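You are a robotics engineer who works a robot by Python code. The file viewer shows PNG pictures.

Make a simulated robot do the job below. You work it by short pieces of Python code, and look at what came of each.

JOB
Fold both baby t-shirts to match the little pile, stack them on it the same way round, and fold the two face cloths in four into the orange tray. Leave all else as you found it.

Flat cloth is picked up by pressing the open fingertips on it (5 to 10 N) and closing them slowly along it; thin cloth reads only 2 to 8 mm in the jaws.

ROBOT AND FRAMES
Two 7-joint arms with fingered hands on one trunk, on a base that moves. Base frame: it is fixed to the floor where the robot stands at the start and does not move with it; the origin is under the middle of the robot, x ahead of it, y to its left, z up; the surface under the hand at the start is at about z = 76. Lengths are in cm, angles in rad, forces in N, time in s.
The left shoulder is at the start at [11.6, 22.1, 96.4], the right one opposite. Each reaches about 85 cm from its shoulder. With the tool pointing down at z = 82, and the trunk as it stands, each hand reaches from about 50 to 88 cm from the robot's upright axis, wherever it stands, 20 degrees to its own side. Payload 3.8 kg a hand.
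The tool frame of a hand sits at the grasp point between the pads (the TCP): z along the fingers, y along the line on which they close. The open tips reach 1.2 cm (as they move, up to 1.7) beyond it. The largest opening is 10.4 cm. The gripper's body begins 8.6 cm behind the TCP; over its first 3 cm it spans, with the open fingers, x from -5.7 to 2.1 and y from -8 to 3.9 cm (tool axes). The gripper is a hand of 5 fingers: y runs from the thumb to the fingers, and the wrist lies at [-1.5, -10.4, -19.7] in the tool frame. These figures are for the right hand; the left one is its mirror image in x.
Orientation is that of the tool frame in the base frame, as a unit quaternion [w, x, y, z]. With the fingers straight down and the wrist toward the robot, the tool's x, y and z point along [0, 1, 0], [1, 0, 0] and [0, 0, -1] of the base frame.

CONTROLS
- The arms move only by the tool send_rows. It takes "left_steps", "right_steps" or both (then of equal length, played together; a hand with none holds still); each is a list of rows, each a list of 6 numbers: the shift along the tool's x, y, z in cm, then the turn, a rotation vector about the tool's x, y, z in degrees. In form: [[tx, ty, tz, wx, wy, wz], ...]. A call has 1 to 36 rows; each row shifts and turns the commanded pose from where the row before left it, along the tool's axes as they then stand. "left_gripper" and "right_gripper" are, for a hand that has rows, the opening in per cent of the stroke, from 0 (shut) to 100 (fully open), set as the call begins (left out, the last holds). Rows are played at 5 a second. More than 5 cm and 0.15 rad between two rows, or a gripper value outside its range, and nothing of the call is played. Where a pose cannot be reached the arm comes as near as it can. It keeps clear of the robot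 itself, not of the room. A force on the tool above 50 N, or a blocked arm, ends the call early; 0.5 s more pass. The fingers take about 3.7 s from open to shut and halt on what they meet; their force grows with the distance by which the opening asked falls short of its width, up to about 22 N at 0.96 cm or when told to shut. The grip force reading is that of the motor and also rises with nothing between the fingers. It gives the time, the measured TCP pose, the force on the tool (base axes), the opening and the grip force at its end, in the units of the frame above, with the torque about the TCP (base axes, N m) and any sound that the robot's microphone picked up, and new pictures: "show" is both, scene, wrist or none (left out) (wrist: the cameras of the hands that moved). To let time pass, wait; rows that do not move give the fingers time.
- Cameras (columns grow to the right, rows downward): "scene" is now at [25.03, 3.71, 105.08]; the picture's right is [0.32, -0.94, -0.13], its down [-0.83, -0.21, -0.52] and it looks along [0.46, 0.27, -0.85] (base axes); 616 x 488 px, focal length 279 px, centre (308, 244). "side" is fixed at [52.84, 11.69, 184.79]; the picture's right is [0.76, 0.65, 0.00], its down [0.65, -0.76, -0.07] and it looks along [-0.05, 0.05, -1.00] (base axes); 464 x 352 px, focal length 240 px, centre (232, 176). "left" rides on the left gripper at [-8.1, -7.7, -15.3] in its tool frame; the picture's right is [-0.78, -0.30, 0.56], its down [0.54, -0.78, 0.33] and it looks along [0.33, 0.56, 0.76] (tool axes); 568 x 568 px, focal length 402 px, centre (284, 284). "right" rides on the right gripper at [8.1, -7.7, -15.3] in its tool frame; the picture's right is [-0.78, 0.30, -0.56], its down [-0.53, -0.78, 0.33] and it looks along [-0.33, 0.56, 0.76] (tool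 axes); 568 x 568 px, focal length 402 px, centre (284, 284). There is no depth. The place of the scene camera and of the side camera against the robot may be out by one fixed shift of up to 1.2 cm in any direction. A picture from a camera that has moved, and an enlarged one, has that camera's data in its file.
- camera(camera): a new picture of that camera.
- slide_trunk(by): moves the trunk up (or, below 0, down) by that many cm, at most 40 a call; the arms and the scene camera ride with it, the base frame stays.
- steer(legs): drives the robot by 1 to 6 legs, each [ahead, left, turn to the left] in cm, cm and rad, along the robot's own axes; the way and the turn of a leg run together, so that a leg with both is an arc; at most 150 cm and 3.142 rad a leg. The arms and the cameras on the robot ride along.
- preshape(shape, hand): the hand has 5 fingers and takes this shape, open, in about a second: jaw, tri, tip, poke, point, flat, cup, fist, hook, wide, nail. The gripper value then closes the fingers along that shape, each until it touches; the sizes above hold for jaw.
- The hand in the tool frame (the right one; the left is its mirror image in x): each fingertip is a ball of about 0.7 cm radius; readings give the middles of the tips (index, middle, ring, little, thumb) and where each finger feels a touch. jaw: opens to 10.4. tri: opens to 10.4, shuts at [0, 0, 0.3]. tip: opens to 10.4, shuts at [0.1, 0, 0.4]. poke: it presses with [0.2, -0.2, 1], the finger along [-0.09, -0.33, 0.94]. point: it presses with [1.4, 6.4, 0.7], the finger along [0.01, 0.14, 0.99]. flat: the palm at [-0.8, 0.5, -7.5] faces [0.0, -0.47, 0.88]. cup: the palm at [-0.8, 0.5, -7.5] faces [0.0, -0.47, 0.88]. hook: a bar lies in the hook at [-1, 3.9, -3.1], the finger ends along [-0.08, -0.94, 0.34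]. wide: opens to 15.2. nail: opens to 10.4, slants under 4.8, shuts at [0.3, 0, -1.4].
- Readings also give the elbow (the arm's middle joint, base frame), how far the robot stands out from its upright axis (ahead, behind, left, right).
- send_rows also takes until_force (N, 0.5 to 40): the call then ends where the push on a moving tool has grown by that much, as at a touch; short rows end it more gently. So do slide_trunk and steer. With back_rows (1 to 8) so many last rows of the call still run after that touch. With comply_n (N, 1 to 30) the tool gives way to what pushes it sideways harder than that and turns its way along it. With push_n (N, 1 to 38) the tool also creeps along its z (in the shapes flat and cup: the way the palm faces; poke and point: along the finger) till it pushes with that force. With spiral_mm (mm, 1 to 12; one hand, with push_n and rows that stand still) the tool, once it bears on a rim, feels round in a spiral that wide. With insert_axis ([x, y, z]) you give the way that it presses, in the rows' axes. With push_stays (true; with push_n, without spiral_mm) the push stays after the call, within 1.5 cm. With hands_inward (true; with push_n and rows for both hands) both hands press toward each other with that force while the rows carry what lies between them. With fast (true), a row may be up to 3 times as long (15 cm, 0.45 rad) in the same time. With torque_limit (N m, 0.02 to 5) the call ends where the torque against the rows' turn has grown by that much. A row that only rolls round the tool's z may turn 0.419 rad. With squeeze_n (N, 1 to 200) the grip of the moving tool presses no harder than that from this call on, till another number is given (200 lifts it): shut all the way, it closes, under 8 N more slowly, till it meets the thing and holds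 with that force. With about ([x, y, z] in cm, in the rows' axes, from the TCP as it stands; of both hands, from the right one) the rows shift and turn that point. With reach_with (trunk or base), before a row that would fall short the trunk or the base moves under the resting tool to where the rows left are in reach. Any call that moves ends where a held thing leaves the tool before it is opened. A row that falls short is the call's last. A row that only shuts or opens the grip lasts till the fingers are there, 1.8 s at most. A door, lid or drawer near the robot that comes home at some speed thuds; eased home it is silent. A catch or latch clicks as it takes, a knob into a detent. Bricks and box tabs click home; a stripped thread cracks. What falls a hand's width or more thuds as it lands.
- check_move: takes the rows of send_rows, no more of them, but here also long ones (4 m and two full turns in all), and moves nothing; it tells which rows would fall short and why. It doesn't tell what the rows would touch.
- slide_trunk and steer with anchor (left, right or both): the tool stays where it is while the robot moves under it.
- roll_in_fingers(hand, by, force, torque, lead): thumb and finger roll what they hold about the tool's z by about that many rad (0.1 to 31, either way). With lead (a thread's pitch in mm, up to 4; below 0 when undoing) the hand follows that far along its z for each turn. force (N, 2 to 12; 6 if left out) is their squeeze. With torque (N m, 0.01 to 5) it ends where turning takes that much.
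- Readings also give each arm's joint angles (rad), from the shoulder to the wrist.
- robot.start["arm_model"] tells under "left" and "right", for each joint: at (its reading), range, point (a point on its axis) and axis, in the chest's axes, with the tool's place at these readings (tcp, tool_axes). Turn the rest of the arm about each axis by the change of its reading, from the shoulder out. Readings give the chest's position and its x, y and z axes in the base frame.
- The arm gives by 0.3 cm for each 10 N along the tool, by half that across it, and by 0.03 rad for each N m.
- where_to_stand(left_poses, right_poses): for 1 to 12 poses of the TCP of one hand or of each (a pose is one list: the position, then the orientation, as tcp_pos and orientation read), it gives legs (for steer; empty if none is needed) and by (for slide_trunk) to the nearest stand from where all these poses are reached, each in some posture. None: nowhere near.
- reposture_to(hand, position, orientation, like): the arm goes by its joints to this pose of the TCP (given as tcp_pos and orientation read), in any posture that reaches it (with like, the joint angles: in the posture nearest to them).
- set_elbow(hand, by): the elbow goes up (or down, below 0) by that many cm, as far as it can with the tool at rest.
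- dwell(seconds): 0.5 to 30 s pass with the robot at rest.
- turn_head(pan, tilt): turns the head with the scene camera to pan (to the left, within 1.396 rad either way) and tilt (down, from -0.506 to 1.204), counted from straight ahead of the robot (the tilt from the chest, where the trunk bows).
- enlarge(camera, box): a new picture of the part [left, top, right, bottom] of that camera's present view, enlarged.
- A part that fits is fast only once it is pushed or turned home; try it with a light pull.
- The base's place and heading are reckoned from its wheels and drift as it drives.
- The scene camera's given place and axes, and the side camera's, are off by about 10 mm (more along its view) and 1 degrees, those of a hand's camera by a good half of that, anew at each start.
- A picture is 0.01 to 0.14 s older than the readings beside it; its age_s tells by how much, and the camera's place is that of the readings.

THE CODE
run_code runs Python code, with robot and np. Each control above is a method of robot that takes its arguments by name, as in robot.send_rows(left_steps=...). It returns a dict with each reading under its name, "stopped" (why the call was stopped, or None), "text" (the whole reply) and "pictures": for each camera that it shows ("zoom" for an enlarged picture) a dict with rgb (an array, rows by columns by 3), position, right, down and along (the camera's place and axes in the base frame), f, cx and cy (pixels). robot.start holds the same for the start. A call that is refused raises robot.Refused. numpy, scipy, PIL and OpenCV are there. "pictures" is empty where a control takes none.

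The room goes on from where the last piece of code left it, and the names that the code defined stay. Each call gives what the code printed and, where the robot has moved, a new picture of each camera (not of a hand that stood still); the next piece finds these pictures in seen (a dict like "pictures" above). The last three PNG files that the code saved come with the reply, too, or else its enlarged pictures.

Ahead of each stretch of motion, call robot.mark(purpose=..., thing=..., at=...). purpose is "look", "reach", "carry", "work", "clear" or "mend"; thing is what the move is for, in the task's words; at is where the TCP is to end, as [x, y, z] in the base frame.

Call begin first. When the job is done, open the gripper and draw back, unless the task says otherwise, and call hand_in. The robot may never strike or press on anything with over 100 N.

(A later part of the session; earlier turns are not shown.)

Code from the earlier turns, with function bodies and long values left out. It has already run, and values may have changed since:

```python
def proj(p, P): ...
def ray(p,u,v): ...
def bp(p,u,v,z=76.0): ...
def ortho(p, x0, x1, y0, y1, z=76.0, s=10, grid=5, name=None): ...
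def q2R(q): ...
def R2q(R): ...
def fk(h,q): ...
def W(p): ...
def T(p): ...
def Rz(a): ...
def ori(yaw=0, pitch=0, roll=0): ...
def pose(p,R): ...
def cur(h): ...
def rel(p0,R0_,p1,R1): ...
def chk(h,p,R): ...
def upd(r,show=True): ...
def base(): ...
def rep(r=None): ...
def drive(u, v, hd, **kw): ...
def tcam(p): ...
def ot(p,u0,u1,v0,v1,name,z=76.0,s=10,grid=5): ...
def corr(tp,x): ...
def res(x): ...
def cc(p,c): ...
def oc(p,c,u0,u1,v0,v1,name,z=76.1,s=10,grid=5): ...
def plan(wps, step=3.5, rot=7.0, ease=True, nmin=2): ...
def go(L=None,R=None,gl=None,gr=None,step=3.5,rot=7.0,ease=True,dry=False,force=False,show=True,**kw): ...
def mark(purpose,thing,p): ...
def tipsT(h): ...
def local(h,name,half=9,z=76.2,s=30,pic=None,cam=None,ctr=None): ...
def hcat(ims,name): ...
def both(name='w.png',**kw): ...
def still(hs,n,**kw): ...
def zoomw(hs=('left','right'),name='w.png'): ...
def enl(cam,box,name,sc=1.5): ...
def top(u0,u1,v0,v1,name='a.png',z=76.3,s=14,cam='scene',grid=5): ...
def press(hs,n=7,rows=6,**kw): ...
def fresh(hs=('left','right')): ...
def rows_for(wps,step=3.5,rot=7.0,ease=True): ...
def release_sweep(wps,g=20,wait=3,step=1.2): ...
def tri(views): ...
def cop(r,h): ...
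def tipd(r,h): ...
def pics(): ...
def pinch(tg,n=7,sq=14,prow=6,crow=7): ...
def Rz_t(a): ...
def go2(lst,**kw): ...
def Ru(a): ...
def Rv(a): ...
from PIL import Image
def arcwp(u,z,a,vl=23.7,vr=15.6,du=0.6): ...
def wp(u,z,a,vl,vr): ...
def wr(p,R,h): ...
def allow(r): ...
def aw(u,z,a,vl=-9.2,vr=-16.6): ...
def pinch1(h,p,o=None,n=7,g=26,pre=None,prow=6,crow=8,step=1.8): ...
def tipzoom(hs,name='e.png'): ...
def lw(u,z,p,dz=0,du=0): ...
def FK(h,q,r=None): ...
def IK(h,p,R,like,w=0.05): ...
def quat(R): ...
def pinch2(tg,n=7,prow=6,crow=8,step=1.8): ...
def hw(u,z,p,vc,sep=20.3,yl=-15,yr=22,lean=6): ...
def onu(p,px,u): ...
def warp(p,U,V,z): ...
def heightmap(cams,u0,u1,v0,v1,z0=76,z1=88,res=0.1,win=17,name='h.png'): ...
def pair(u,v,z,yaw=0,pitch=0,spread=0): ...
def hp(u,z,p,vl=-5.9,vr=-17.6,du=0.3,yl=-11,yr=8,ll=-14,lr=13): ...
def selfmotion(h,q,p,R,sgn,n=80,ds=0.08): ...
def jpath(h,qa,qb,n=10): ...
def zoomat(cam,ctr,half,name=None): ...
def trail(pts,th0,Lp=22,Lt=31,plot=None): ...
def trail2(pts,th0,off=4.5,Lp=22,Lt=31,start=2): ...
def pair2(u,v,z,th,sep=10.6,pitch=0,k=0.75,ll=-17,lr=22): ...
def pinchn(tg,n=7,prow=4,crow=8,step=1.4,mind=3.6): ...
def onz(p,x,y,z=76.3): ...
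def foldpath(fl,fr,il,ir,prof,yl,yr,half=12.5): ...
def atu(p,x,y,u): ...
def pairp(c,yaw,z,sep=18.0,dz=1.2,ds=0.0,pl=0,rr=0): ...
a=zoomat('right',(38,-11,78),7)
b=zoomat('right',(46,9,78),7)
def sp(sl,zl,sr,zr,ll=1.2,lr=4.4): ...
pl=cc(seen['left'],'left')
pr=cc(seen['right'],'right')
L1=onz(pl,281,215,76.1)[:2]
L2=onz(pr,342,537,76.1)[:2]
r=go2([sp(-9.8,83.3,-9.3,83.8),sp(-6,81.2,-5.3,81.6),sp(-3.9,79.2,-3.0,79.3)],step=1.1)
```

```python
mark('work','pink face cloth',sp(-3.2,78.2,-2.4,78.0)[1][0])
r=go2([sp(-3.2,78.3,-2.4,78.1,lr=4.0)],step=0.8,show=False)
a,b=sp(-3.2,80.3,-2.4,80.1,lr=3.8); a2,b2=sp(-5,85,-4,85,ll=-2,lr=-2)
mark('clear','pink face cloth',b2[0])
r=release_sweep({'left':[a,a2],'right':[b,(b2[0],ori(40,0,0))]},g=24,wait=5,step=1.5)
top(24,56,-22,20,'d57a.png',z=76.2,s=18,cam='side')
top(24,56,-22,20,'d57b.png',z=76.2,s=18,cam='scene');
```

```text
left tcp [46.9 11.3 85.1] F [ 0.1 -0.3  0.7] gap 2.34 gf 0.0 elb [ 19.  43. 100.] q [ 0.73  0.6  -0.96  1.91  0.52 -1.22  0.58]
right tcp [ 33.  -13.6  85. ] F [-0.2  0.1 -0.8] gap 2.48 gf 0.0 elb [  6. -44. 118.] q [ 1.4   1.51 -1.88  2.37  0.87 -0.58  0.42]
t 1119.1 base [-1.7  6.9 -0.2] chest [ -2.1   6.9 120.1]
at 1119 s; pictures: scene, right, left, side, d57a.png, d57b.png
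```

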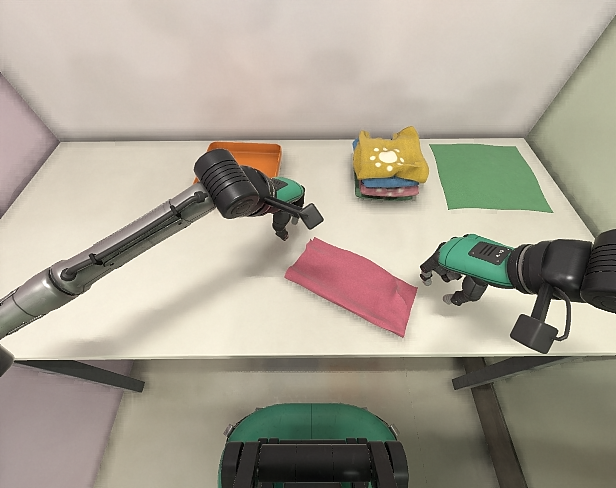

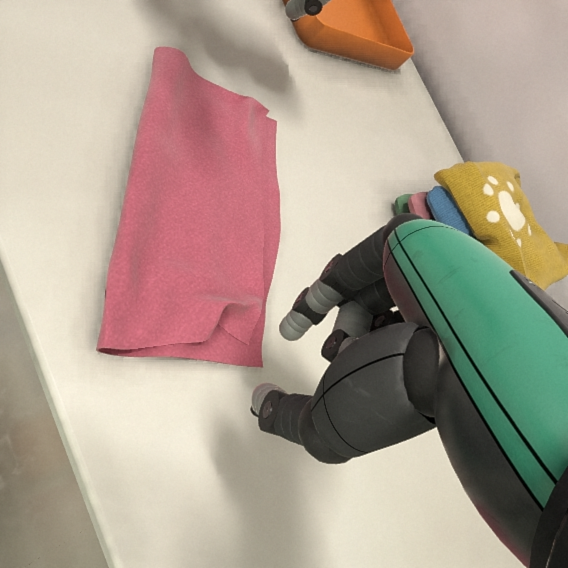

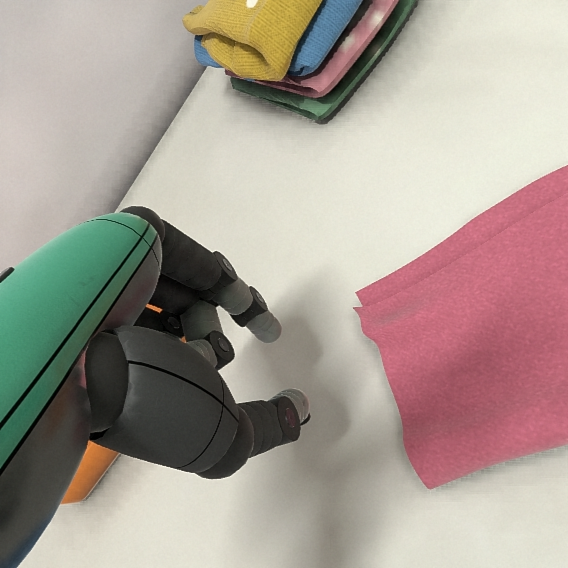

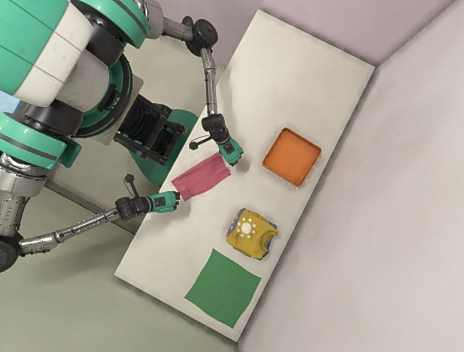

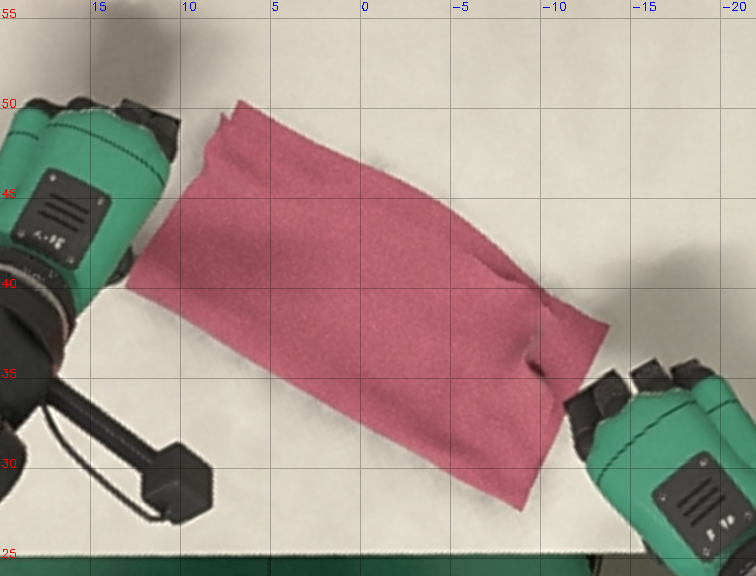

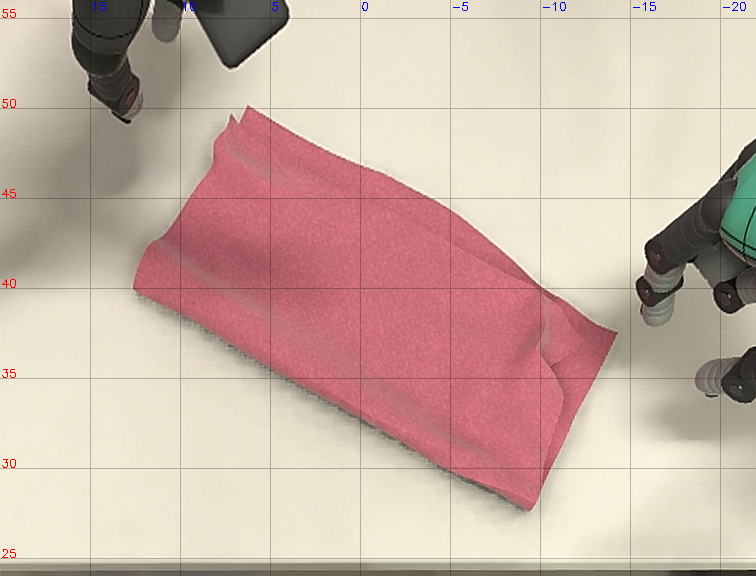

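```python
C=np.array([38.85,-1.1])
for yaw in (59,-121):
    o=ori(yaw,-1.5,0); mid=ori((-26+yaw)/2,0,0)
    print(yaw, wr(list(C)+[77.4],o,'left'))
    go(L=[([43,5,85],mid),(list(C)+[81],o),(list(C)+[77.4],o)],R=[([36,-22,87],ori(20,0,0)),([40,-27,88],ori(5,0,0)),([42,-29,88],ori(0,0,0))],dry=True)
print([ (j['range']) for j in robot.start['arm_model']['left']['joints']] if 'joints' in robot.start['arm_model']['left'] else robot.start['arm_model']['left'])
```

```text
59 [32.47528644 -8.79689895 97.36548956]
CHECK 15 ok
-121 [45.22471356  6.59689895 97.36548956]
CHECK 17 ok
{'at': [0.55449, 1.35071, 0.53233, 2.17555, 1.42558, -1.71705, 0.48677], 'range': [[-1.15192, 2.96706], [-0.40143, 2.56563], [-2.56563, 2.56563], [0.03491, 2.51327], [-2.86234, 2.86234], [-2.00713, 2.00713], [-3.00197, 3.00197]], 'point': [[3.96, 15.2, 0.02], [3.96, 22.1, 0.02], [4.96, 30.65, -1.61], [8.71, 50.93, -2.81], [13.17, 48.62, 6.87], [20.36, 38.28, 25.27], [25.09, 38.32, 22.47]], 'axis': [[0.0, -1.0, -0.0001], [0.85, 0.0, 0.5268], [-0.115, -0.9759, 0.1856], [0.8744, -0.1881, -0.4474], [-0.3224, 0.4637, -0.8252], [-0.2324, -0.8839, -0.4059], [-0.8608, -0.0074, 0.5088]], 'slides': [False, False, False, False, False, False, False], 'tcp': [37.54, 36.94, 11.01], 'tool_axes': [[-0.0064, 1.0, 0.0037], [0.9244, 0.0045, 0.3813], [0.3813, 0.0058, -0.9245]]}
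at 1119 s; pictures: scene, side
```

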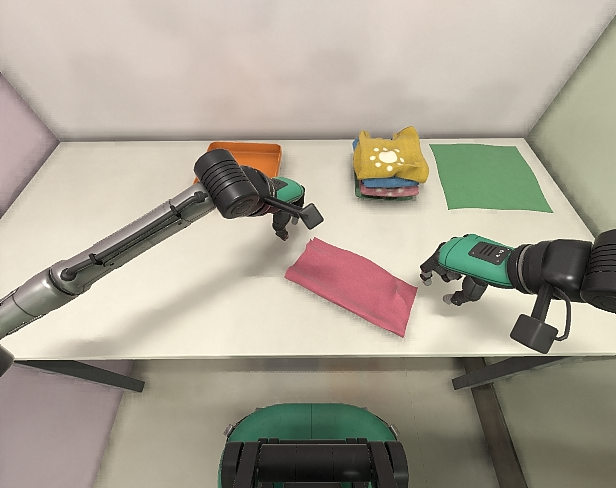

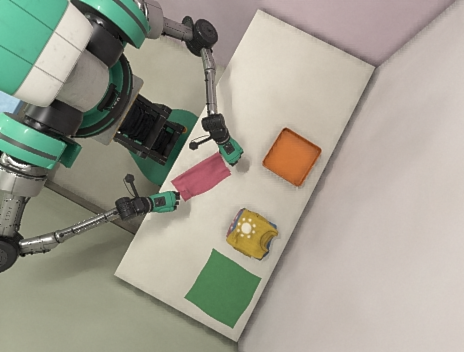

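```python
oL=ori(-121,-1.0,0)
mark('reach','pink face cloth',list(C)+[77.5])
r=go(L=[([43.5,6,85],ori(-75,0,0)),([39.3,-0.4,81.5],ori(-118,-1,0)),([39.0,-0.9,79.0],oL)],R=[([37,-21,87.5],ori(22,0,0)),([42,-26,88.5],ori(6,0,0)),([45,-28,88.5],ori(0,0,0))],gl=34,gr=30,step=2.4,rot=8)
if r:
    print(allow(r),tipd(r,'left'))
    fresh(); a=local('left','d58l.png',half=14,z=76.4,s=18)
```

```text
left tcp [38.9 -0.8 79. ] F [ 0.1 -0.2  0.6] gap 3.19 gf 0.1 elb [ 25.  33. 102.] q [ 0.96  0.22 -1.21  1.3   1.47 -1.3  -1.25]
right tcp [ 45.1 -28.   88.5] F [-0.3  0.2 -0.6] gap 2.95 gf 0.0 elb [  7. -44. 118.] q [ 1.46  1.48 -1.71  2.04  0.92 -0.78  0.83]
t 1122.8 base [-1.7  6.9 -0.2] chest [ -2.1   6.9 120.1]
['left : [1.92, -2.793]', 'right : [2.443, -3.316]'] [5.   5.51]
at 1123 s; pictures: scene, right, left, side, d58l.png
```

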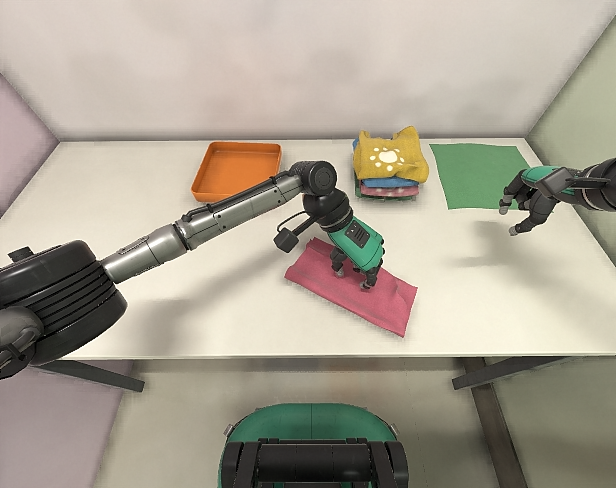

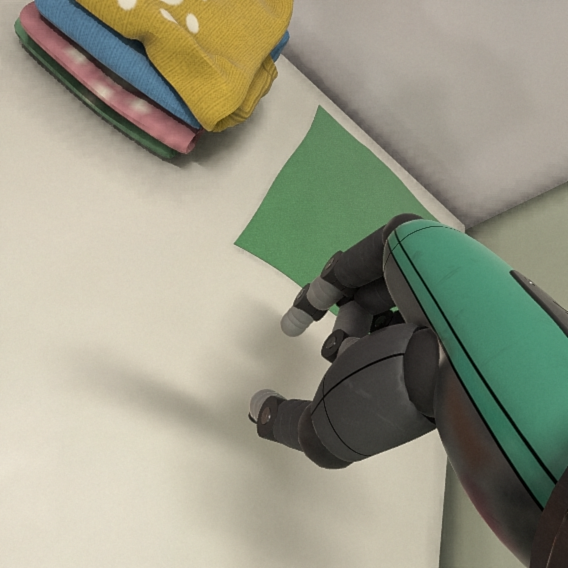

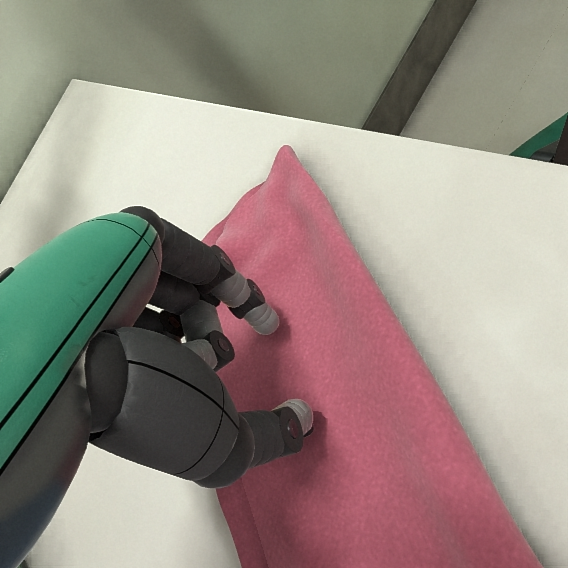

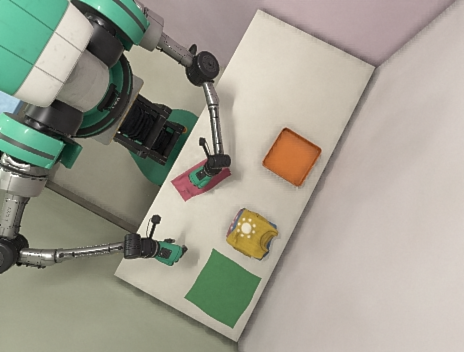

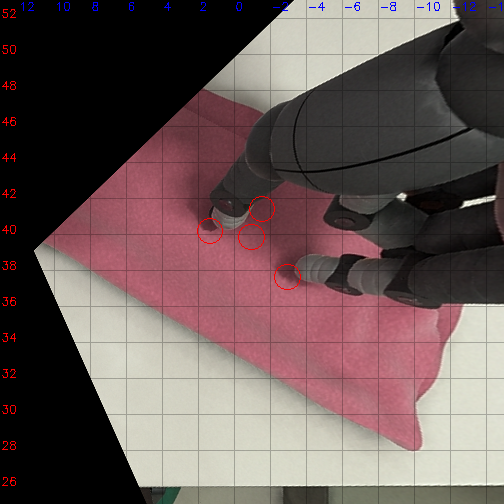

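```python
r=pinchn({'left':[([39.35,-1.1,77.7],oL)]},n=8,mind=3.0)
print(r['left_fingertips'])
if tipd(r,'left')[0]>1.2 and r['left_grasp_force']>15:
    mark('work','pink face cloth',(40,0,91))
    r=go(L=[([39.35,-1.1,82],oL),([40,0,90.5],oL)],step=1.5)
    print(tipd(r,'left'))
    zoomat('scene',(40,0,84),13,'d59.png')
```

```text
left pressed [39.3 -1.2 77.4] [-0.4, 1.0, 7.8] [5.04 5.54]
left shut d [1.38 6.33] gap 0.0 gf 21.8 [39.3 -1.3 77.6] 1128.6 None
[[-0.09, 0.73, 0.44], [0.94, -0.3, -5.81], [2.47, -0.52, -6.56], [3.68, -0.49, -6.92], [0.03, -0.64, 0.44]]
left tcp [40.1  0.1 90.2] F [0.  0.1 0.4] gap 0.0 gf 21.6 elb [ 27.  34. 105.] q [ 1.09  0.26 -1.1   1.46  1.53 -1.48 -1.08]
right tcp [ 45.  -28.   88.4] F [-0.2  0.1 -0.5] gap 2.95 gf 0.1 elb [  7. -44. 118.] q [ 1.46  1.48 -1.71  2.04  0.91 -0.78  0.83]
t 1131.3 base [-1.7  6.9 -0.2] chest [ -2.    6.9 120.1]
[1.38 6.33]
at 1132 s; pictures: scene, left, side, d59.png
```

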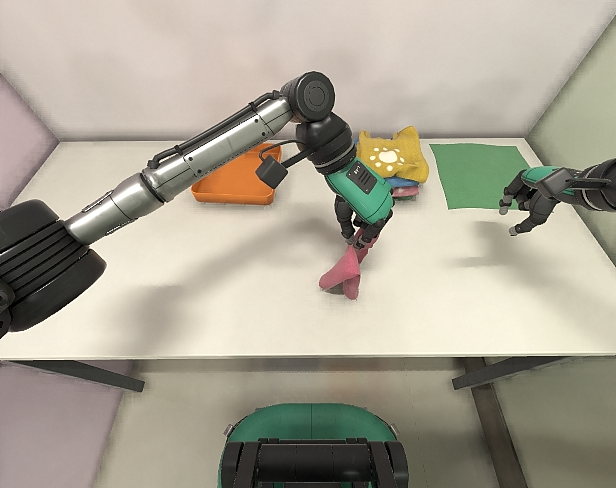

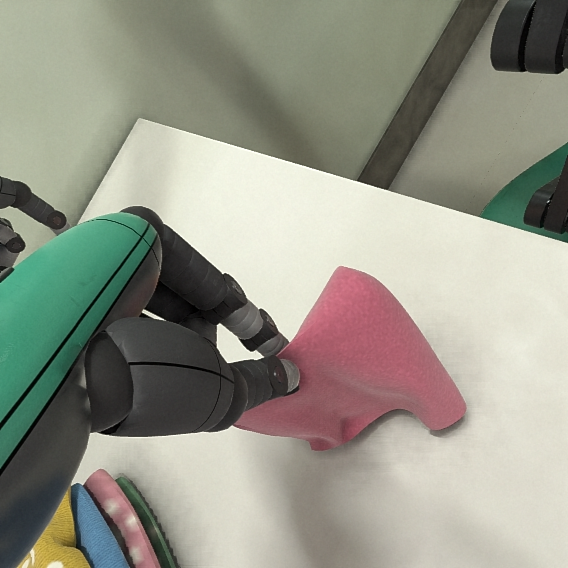

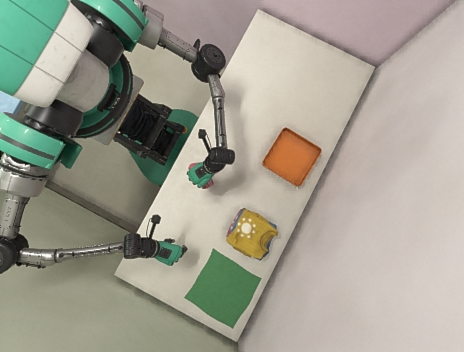

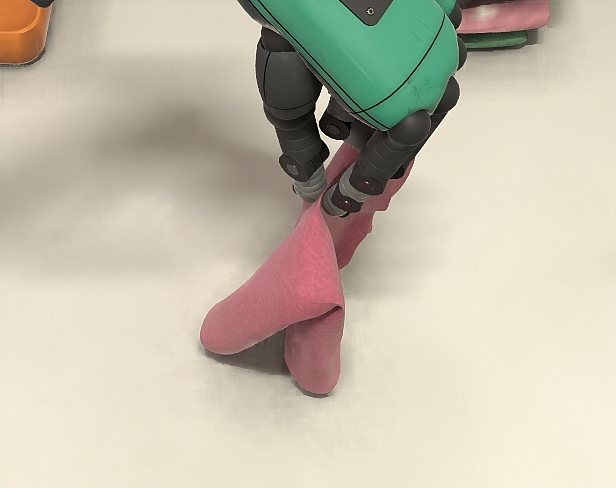

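```python
mark('carry','pink face cloth',(56,25.5,92.5))
r=go(L=[([42,7,93],ori(-88,2,0)),([45,16,93.3],ori(-45,5,0)),([48,24,93],ori(-5,8,0))],step=2.2,rot=6)
if r:
    r=drive(6.0,8.5,0)
    print(tipd(r,'left'))
    top(50,88,8,44,'d60a.png',z=80.3,s=18,cam='side')
    zoomat('scene',(60,25,84),16,'d60b.png')
```

```text
left tcp [48.  24.  92.9] F [ 0.3 -0.4  0.2] gap 0.0 gf 22.4 elb [ 14.  52. 106.] q [ 0.69  0.95 -0.78  2.17  0.52 -1.26  0.9 ]
right tcp [ 45.  -28.   88.4] F [-0.6 -0.1 -0.6] gap 2.95 gf 0.1 elb [  7. -44. 118.] q [ 1.46  1.49 -1.71  2.04  0.92 -0.78  0.83]
t 1136.4 base [-1.7  6.9 -0.2] chest [ -2.1   6.9 120. ]
left tcp [55.4 25.8 93. ] F [-0.2 -0.3  0.3] gap 0.0 gf 22.1 elb [ 22.  53. 105.] q [ 0.69  0.95 -0.78  2.17  0.52 -1.26  0.89]
right tcp [ 52.5 -26.2  88.5] F [-0.7 -0.  -0.8] gap 2.95 gf 0.0 elb [ 15. -42. 118.] q [ 1.46  1.49 -1.71  2.04  0.92 -0.78  0.83]
t 1138.4 base [5.9 8.6 0.1] chest [  5.3   8.5 120. ]
[1.35 6.1 ]
at 1139 s; pictures: scene, right, left, side, d60a.png, d60b.png
```

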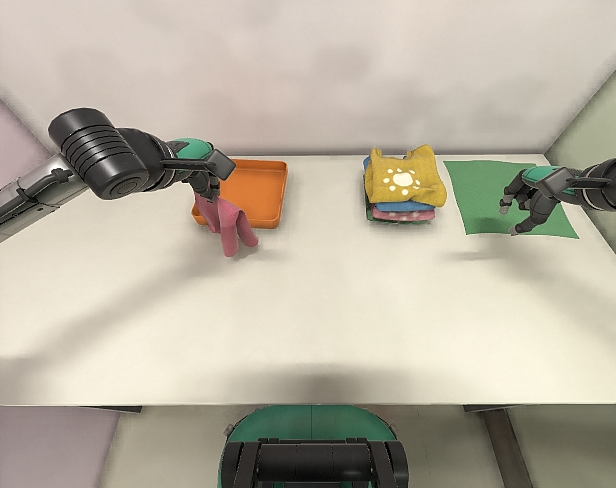

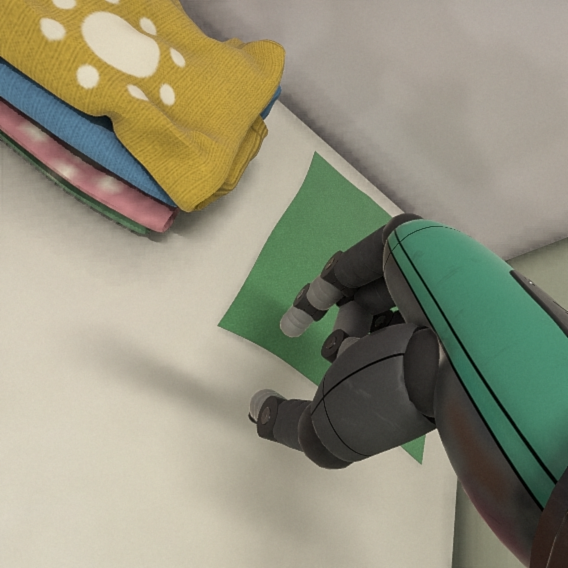

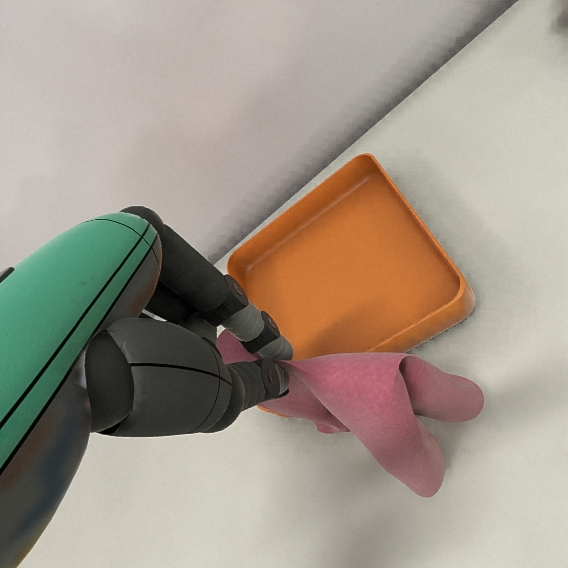

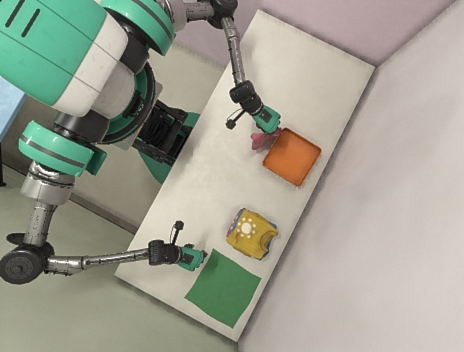

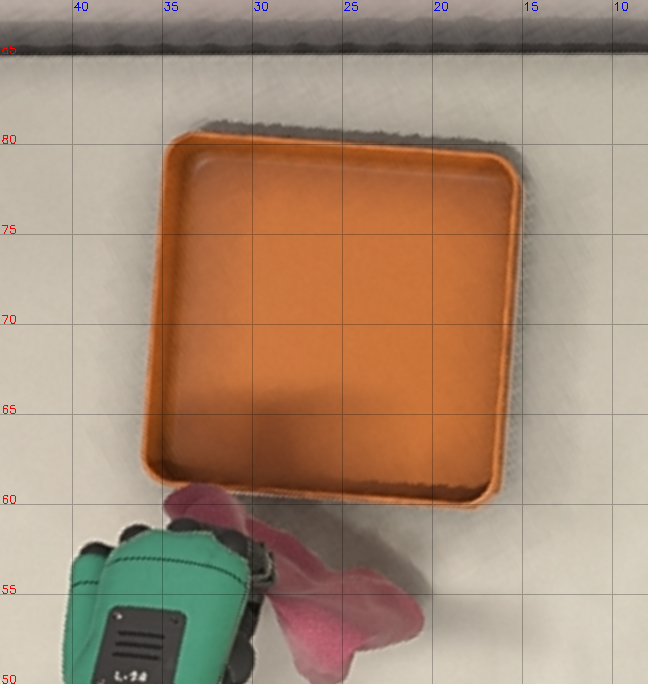

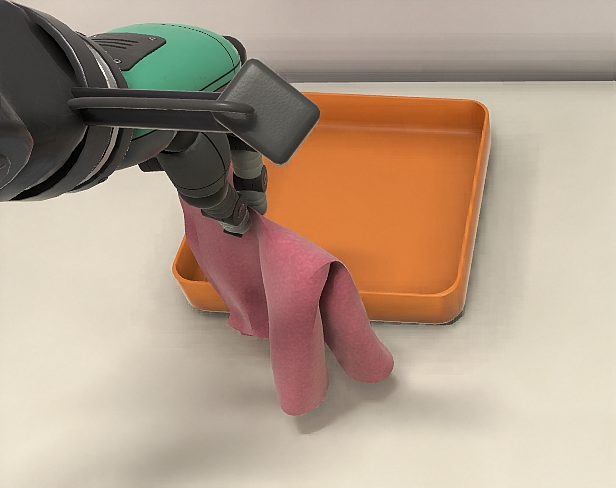

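```python
fresh(); pl=cc(seen['left'],'left'); zs=zoomat('scene',(60,25,84),16)
for n,a,b in [('apex foldside',(404,356),(331,262)),('thumb leg',(428,495),(296,413)),('index leg',(482,402),(388,372)),('open corner',(325,432),(243,332)),('apex open side',(222,335),(178,190))]:
    print(n,tri([(pl,a),(zs,b)]).round(1))
print(cur('left')[0].round(1),tipsT('left')[[0,4]].round(1))
a=zoomat('left',(55,25,86),11); b=zoomat('side',(55,25,86),11); hcat([Image.fromarray(x['rgb']) for x in (a,b)],'d61.png')
```

```text
apex foldside [52.9 21.2 90.8]
thumb leg [50.2 25.7 79.9]
index leg [53.2 20.2 79.8]
open corner [56.8 30.4 79.6]
apex open side [72.5 38.7 77.4]
[55.4 25.8 93. ] [[56.  25.5 92.5]
 [54.9 26.3 92.6]]
at 1139 s; pictures: d61.png
```

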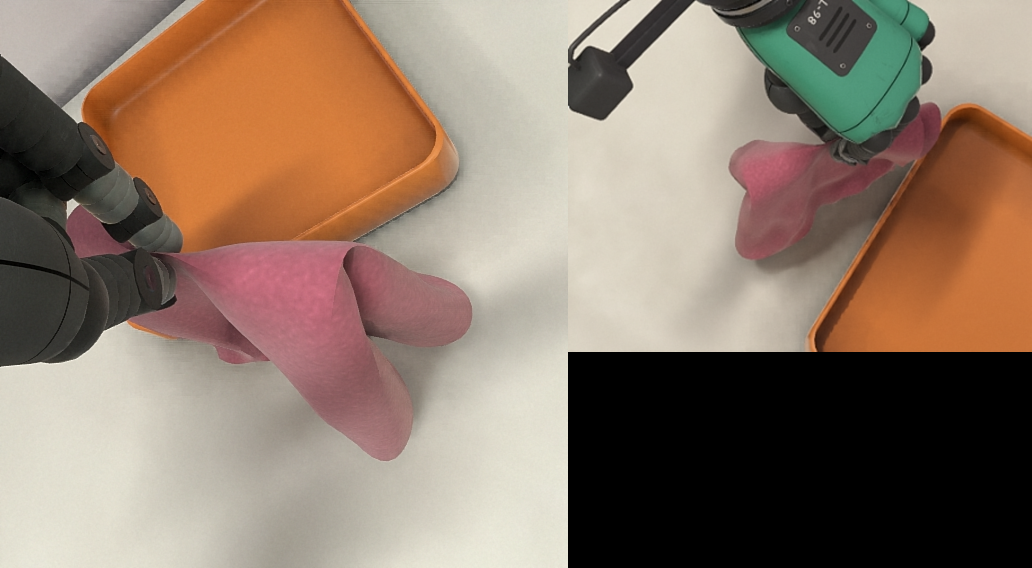

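```python
mark('carry','pink face cloth',(70,25.3,85.6))
r=go(L=[([56,26.0,91.5],ori(18,8,0)),([62,25.8,90.4],ori(20,10,0)),([66,25.5,88.3],ori(20,12,0)),([69.5,25.3,85.6],ori(20,14,0))],step=1.3,rot=6)
if r:
    print(tipd(r,'left'))
    top(50,88,8,44,'d62a.png',z=80.3,s=18,cam='side')
    zoomat('scene',(66,25,82),14,'d62b.png')
```

```text
left tcp [69.6 25.3 85.6] F [ 0.2 -0.3  0.7] gap 0.0 gf 21.9 elb [ 29.  42. 101.] q [ 0.85  0.48 -0.93  1.48  0.05 -1.26  1.18]
right tcp [ 52.6 -26.2  88.4] F [-0.5  0.1 -0.7] gap 2.95 gf 0.0 elb [ 15. -42. 118.] q [ 1.46  1.49 -1.71  2.04  0.92 -0.78  0.83]
t 1142.6 base [5.9 8.6 0.1] chest [  5.4   8.5 120. ]
[1.35 6.1 ]
at 1143 s; pictures: scene, left, side, d62a.png, d62b.png
```

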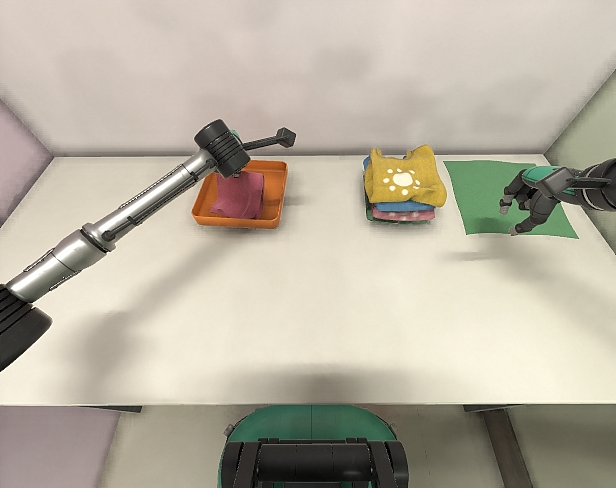

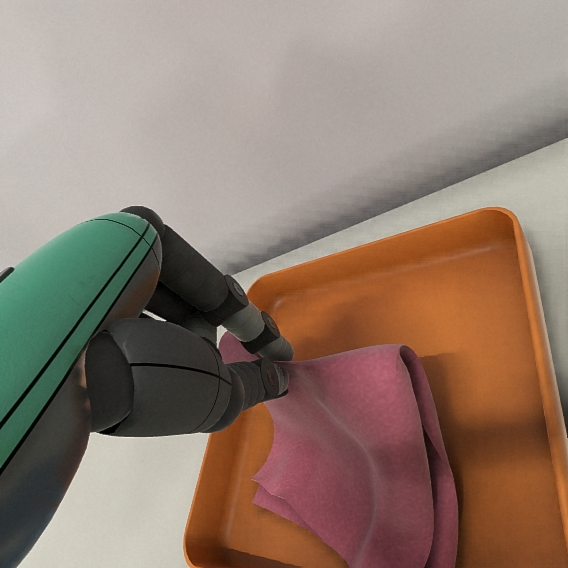

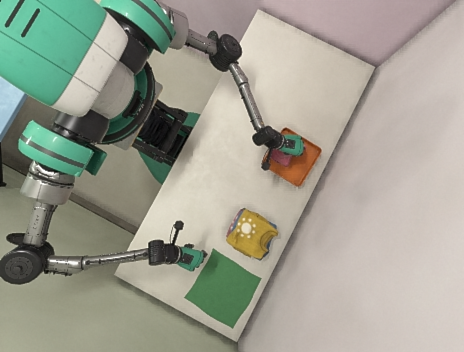

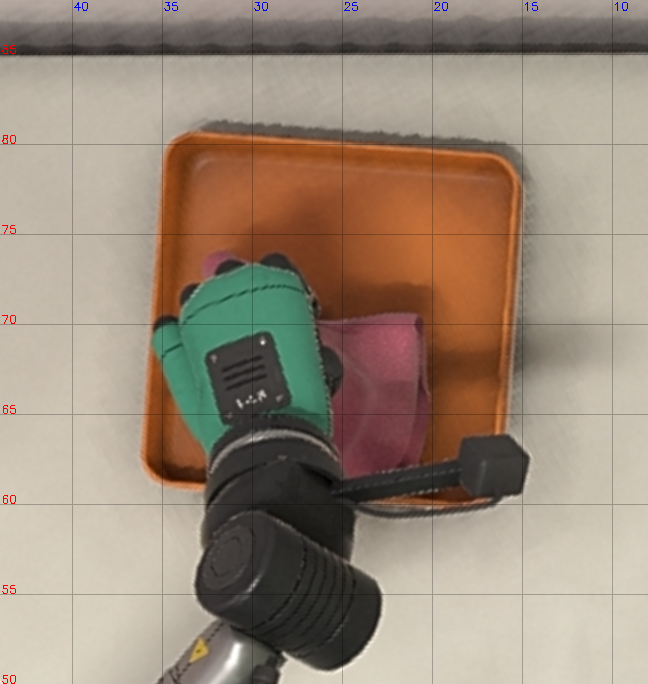

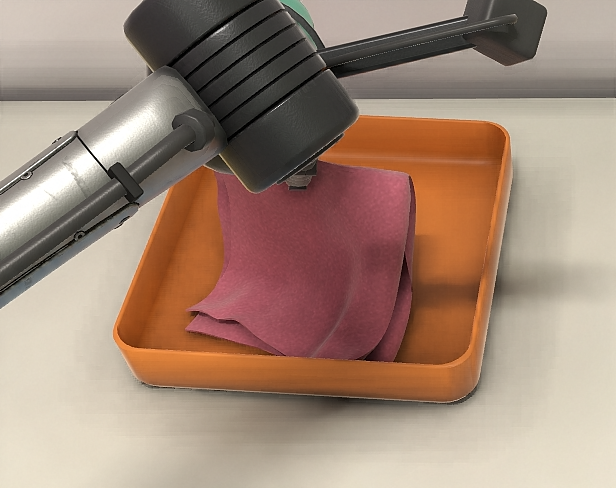

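```python
mark('carry','pink face cloth',(74.6,25.3,79.3))
r=go(L=[([72.6,25.3,82.8],ori(26,14,0)),([74.6,25.3,79.4],ori(28,14,0))],step=1.0,rot=6)
if r:
    print(tipd(r,'left'),allow(r))
    top(50,88,8,44,'d63a.png',z=78,s=18,cam='side')
    zoomat('scene',(68,25,80),14,'d63b.png')
```

```text
left tcp [74.6 25.3 79.4] F [ 0.1 -0.3  0.7] gap 0.0 gf 21.8 elb [ 32.  35. 102.] q [ 0.94  0.24 -0.98  0.98 -0.07 -1.1   1.33]
right tcp [ 52.6 -26.2  88.4] F [-0.5  0.  -0.8] gap 2.95 gf 0.0 elb [ 15. -42. 118.] q [ 1.46  1.49 -1.71  2.04  0.91 -0.78  0.83]
t 1145.2 base [5.9 8.6 0.1] chest [  5.4   8.5 120.1]
[1.35 6.1 ] ['left : [1.571, -0.524]']
at 1145 s; pictures: scene, left, side, d63a.png, d63b.png
```

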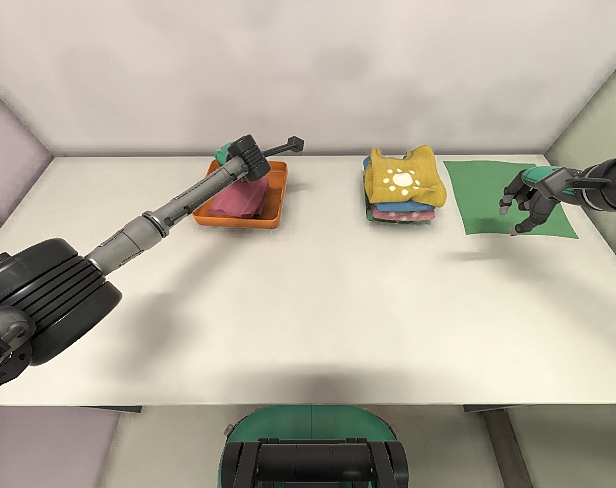

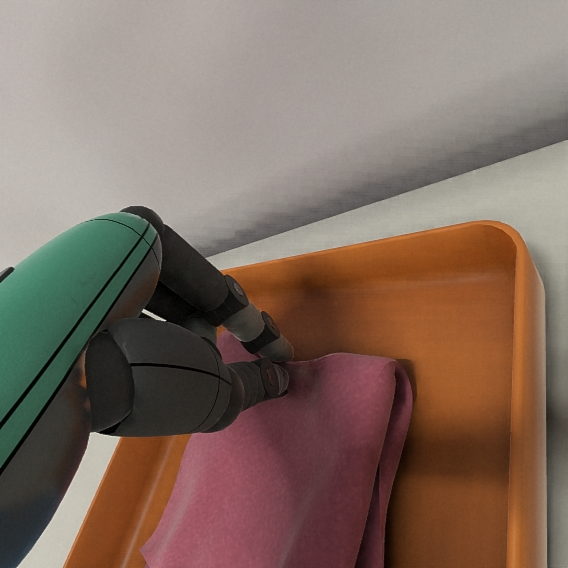

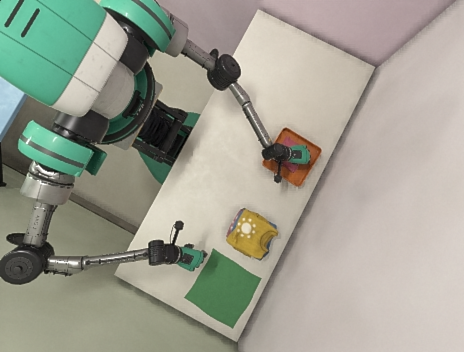

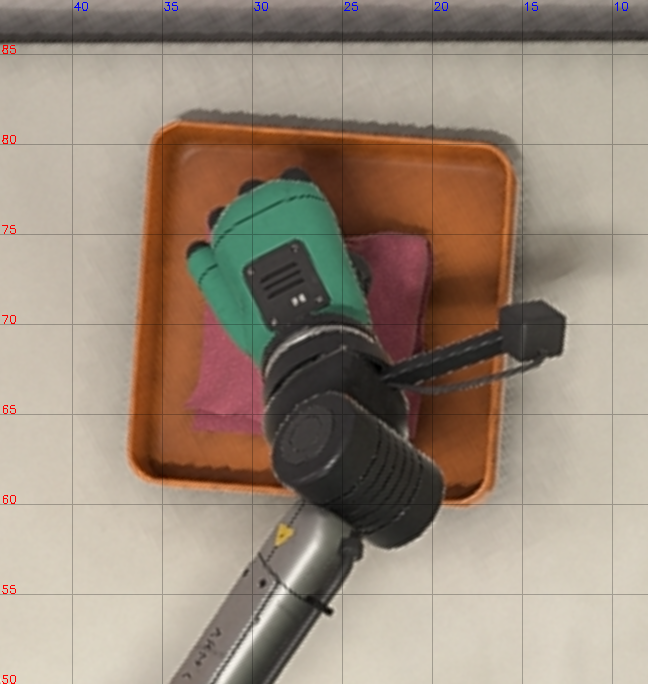

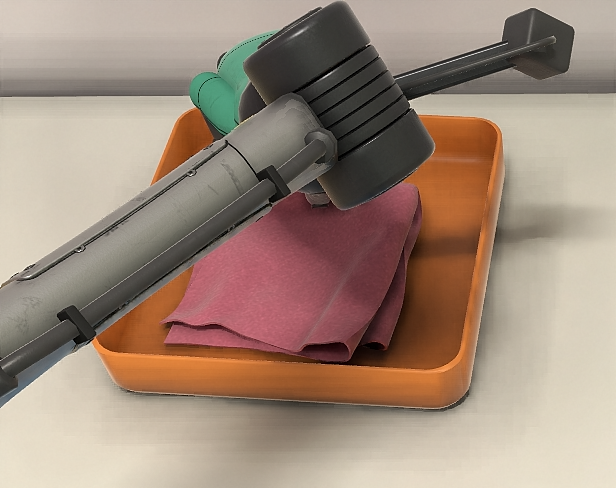

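```python
r=go(L=[([75.2,25.1,79.0],ori(28,14,0))],step=1.0,show=False)
mark('clear','pink face cloth',(52,38,91))
r=release_sweep({'left':[([75.0,25.1,82.5],ori(28,14,0)),([70,28,89],ori(20,12,0)),([60,34,92],ori(6,6,0)),([52,38,91],ori(-5,0,0))]},g=16,wait=4,step=2.4)
top(54,88,8,44,'d64a.png',z=78,s=18,cam='side')
zoomat('scene',(68,25,80),13,'d64b.png')
top(52,88,-58,-18,'d64c.png',z=76.2,s=16,cam='scene')
def trail(corners,p0,path,c=9.4,ds=0.25):
    P=np.array(corners,float); p=np.array(p0,float); out=[]
    for q in path:
        q=np.array(q,float); n=int(np.linalg.norm(q-p)/ds)+1; d=(q-p)/n
        for i in range(n):
            cm=P.mean(0); r_=p-cm; D=c*c+r_@r_
            v=np.array([(c*c+r_[0]**2)*d[0]+r_[0]*r_[1]*d[1], r_[0]*r_[1]*d[0]+(c*c+r_[1]**2)*d[1]])/D
            w=(r_[0]*v[1]-r_[1]*v[0])/(c*c); Rm=np.array([[np.cos(w),-np.sin(w)],[np.sin(w),np.cos(w)]])
            P=(P-cm)@Rm.T+cm+v; p=p+d; out.append(P.copy())
        print(q,P.round(1).tolist())
    return np.array(out)
G=[(83.2,-27.7),(81.6,-52.2),(56.8,-50.9),(57.9,-26.2)]
o=trail(G,(60.2,-38.5),[(36,-38.5),(32.5,-35),(33,-28),(37,-15),(41,0),(44,18)])
edges=np.concatenate([o[:,i]*(1-t)+o[:,(i+1)%4]*t for i in range(4) for t in np.linspace(0,1,9)])
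print('min u',edges[:,0].min(),'min v',edges[:,1].min(),'max u by stack',edges[(edges[:,1]>-21)&(edges[:,1]<-3),0].max(),'max u by tray',edges[edges[:,1]>14,0].max())
```

```text
left tcp [52.  38.  91.2] F [ 0.2 -0.   0.5] gap 1.48 gf 0.1 elb [ 15.  59. 114.] q [ 0.52  1.36 -0.63  2.14  0.88 -1.    0.74]
right tcp [ 52.6 -26.2  88.4] F [-0.4  0.2 -0.7] gap 2.95 gf 0.1 elb [ 15. -42. 118.] q [ 1.46  1.49 -1.71  2.04  0.91 -0.78  0.83]
t 1151.3 base [5.9 8.6 0.1] chest [  5.4   8.5 120.1]
[ 36.  -38.5] [[58.4, -26.4], [58.1, -51.0], [33.3, -51.1], [33.0, -26.3]]
[ 32.5 -35. ] [[56.6, -26.8], [52.3, -51.0], [27.8, -47.0], [31.6, -22.5]]
[ 33. -28.] [[58.4, -28.7], [46.0, -49.9], [24.4, -37.6], [36.5, -16.0]]
[ 37. -15.] [[57.6, -30.0], [35.3, -40.4], [24.5, -18.0], [46.7, -7.1]]
[41.  0.] [[54.6, -21.5], [30.1, -23.0], [28.3, 1.7], [52.9, 3.7]]
[44. 18.] [[54.6, -5.2], [30.1, -3.4], [31.6, 21.4], [56.3, 20.1]]
min u 23.790782576469375 min v -52.1780556097065 max u by stack 54.74364233078226 max u by tray 56.31061493591771
at 1151 s; pictures: scene, left, side, d64a.png, d64b.png, d64c.png
```

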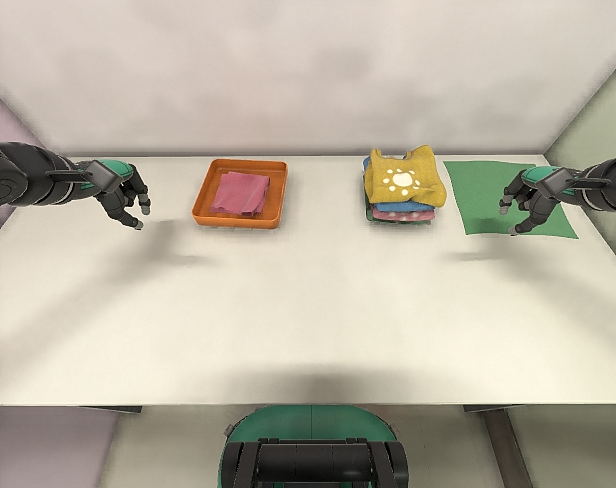

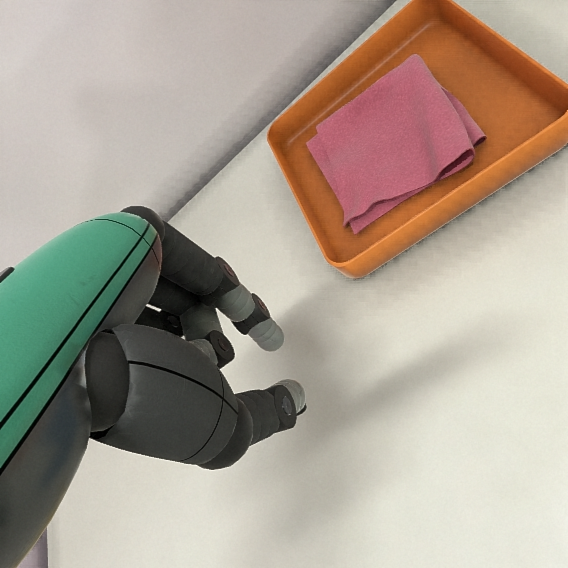

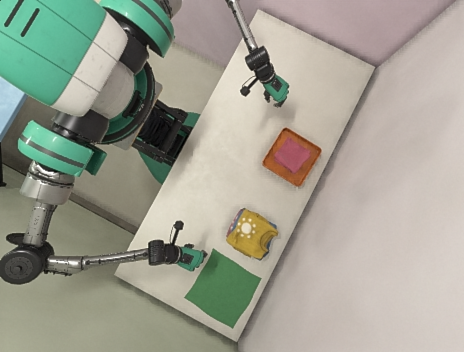

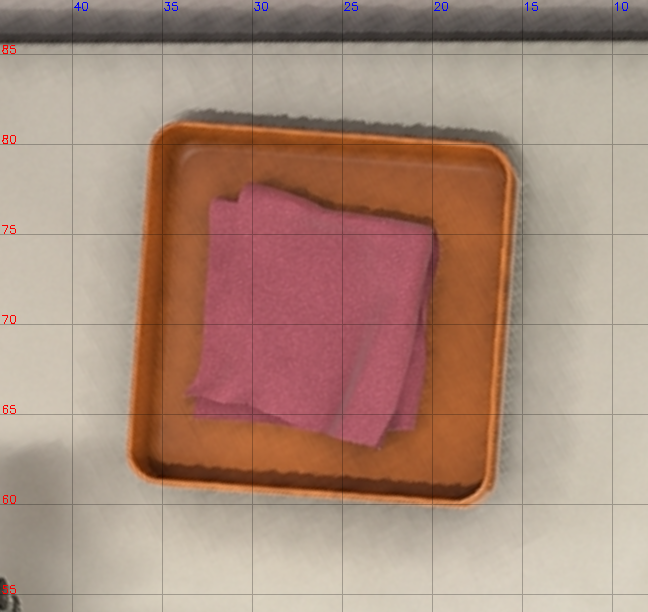

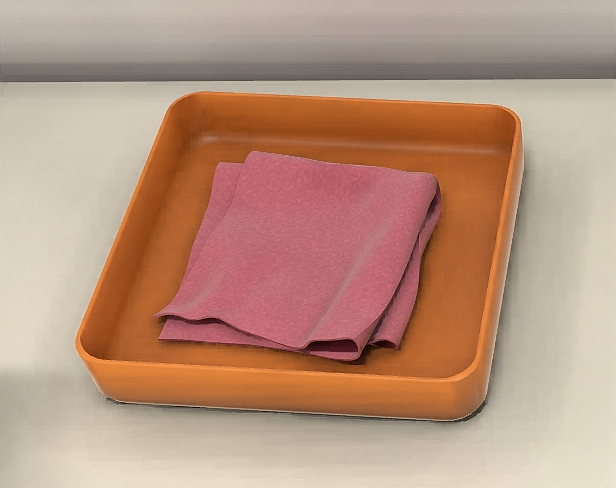

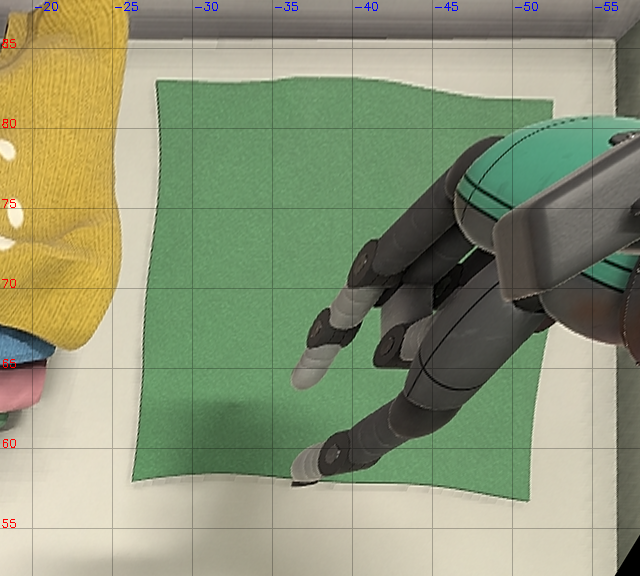

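```python
pth=[(40,-38.5),(36.3,-34.5),(37,-26.5),(40,-13),(43,2),(44,17)]
o=trail(G,(60.2,-38.5),pth)
edges=np.concatenate([o[:,i]*(1-t)+o[:,(i+1)%4]*t for i in range(4) for t in np.linspace(0,1,9)])
print('min u',edges[:,0].min(),'max u by stack',edges[(edges[:,1]>-21.5)&(edges[:,1]<-3),0].max(),'max u by tray',edges[edges[:,1]>14,0].max())
oD=ori(5,-10,0)
mark('reach','green face cloth',(58,-38.7,77.6))
r=go(R=[([56.5,-35,83],ori(4,-6,0)),([58.1,-38.7,79.5],oD),([58.1,-38.7,78.0],oD)],step=2.2)
if r:
    print(allow(r),tipsT('right')[[0,4]].round(1))
    r=press(['right'],3.5,5); print(r['right_ft_force'],cur('right')[0].round(1),tipsT('right')[[0,4]].round(1))
    z=cur('right')[0][2]
    go(R=[([a-2.1,b-0.2,z],ori(5+10*i/5,-10,0)) for i,(a,b) in enumerate(pth)],step=2.6,dry=True)
```

```text
[ 40.  -38.5] [[62.4, -26.5], [62.1, -51.1], [37.2, -51.1], [37.1, -26.3]]
[ 36.3 -34.5] [[60.6, -26.9], [55.6, -51.0], [31.3, -46.3], [35.7, -22.0]]
[ 37.  -26.5] [[62.3, -29.0], [48.4, -49.2], [27.8, -35.4], [41.4, -14.8]]
[ 40. -13.] [[60.1, -28.6], [37.6, -38.3], [27.4, -15.7], [49.9, -5.4]]
[43.  2.] [[57.1, -19.2], [32.6, -21.3], [30.2, 3.5], [54.8, 6.0]]
[44. 17.] [[56.4, -5.2], [31.9, -5.4], [31.4, 19.4], [56.1, 20.1]]
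min u 26.968363290383135 max u by stack 57.54462093123369 max u by tray 56.14328883176938
left tcp [52.1 38.  91.1] F [ 0.4 -0.2  0.4] gap 1.48 gf 0.1 elb [ 15.  59. 114.] q [ 0.52  1.36 -0.63  2.14  0.89 -1.    0.74]
right tcp [ 58.1 -38.7  78. ] F [-0.1 -0.1 -0.5] gap 2.95 gf 0.1 elb [ 22. -39. 115.] q [ 1.29  1.18 -1.69  1.23  1.62 -0.61 -0.05]
t 1153.7 base [5.9 8.6 0.1] chest [  5.4   8.5 120.1]
['right : [2.094, -0.873]'] [[ 60.2 -38.5  77.3]
 [ 55.8 -38.8  78. ]]
[0.7, 0.0, 1.7] [ 58.  -38.7  77.3] [[ 60.  -38.5  76.6]
 [ 55.7 -38.8  77.3]]
CHECK 32 ok
at 1155 s; pictures: scene, right, side
```

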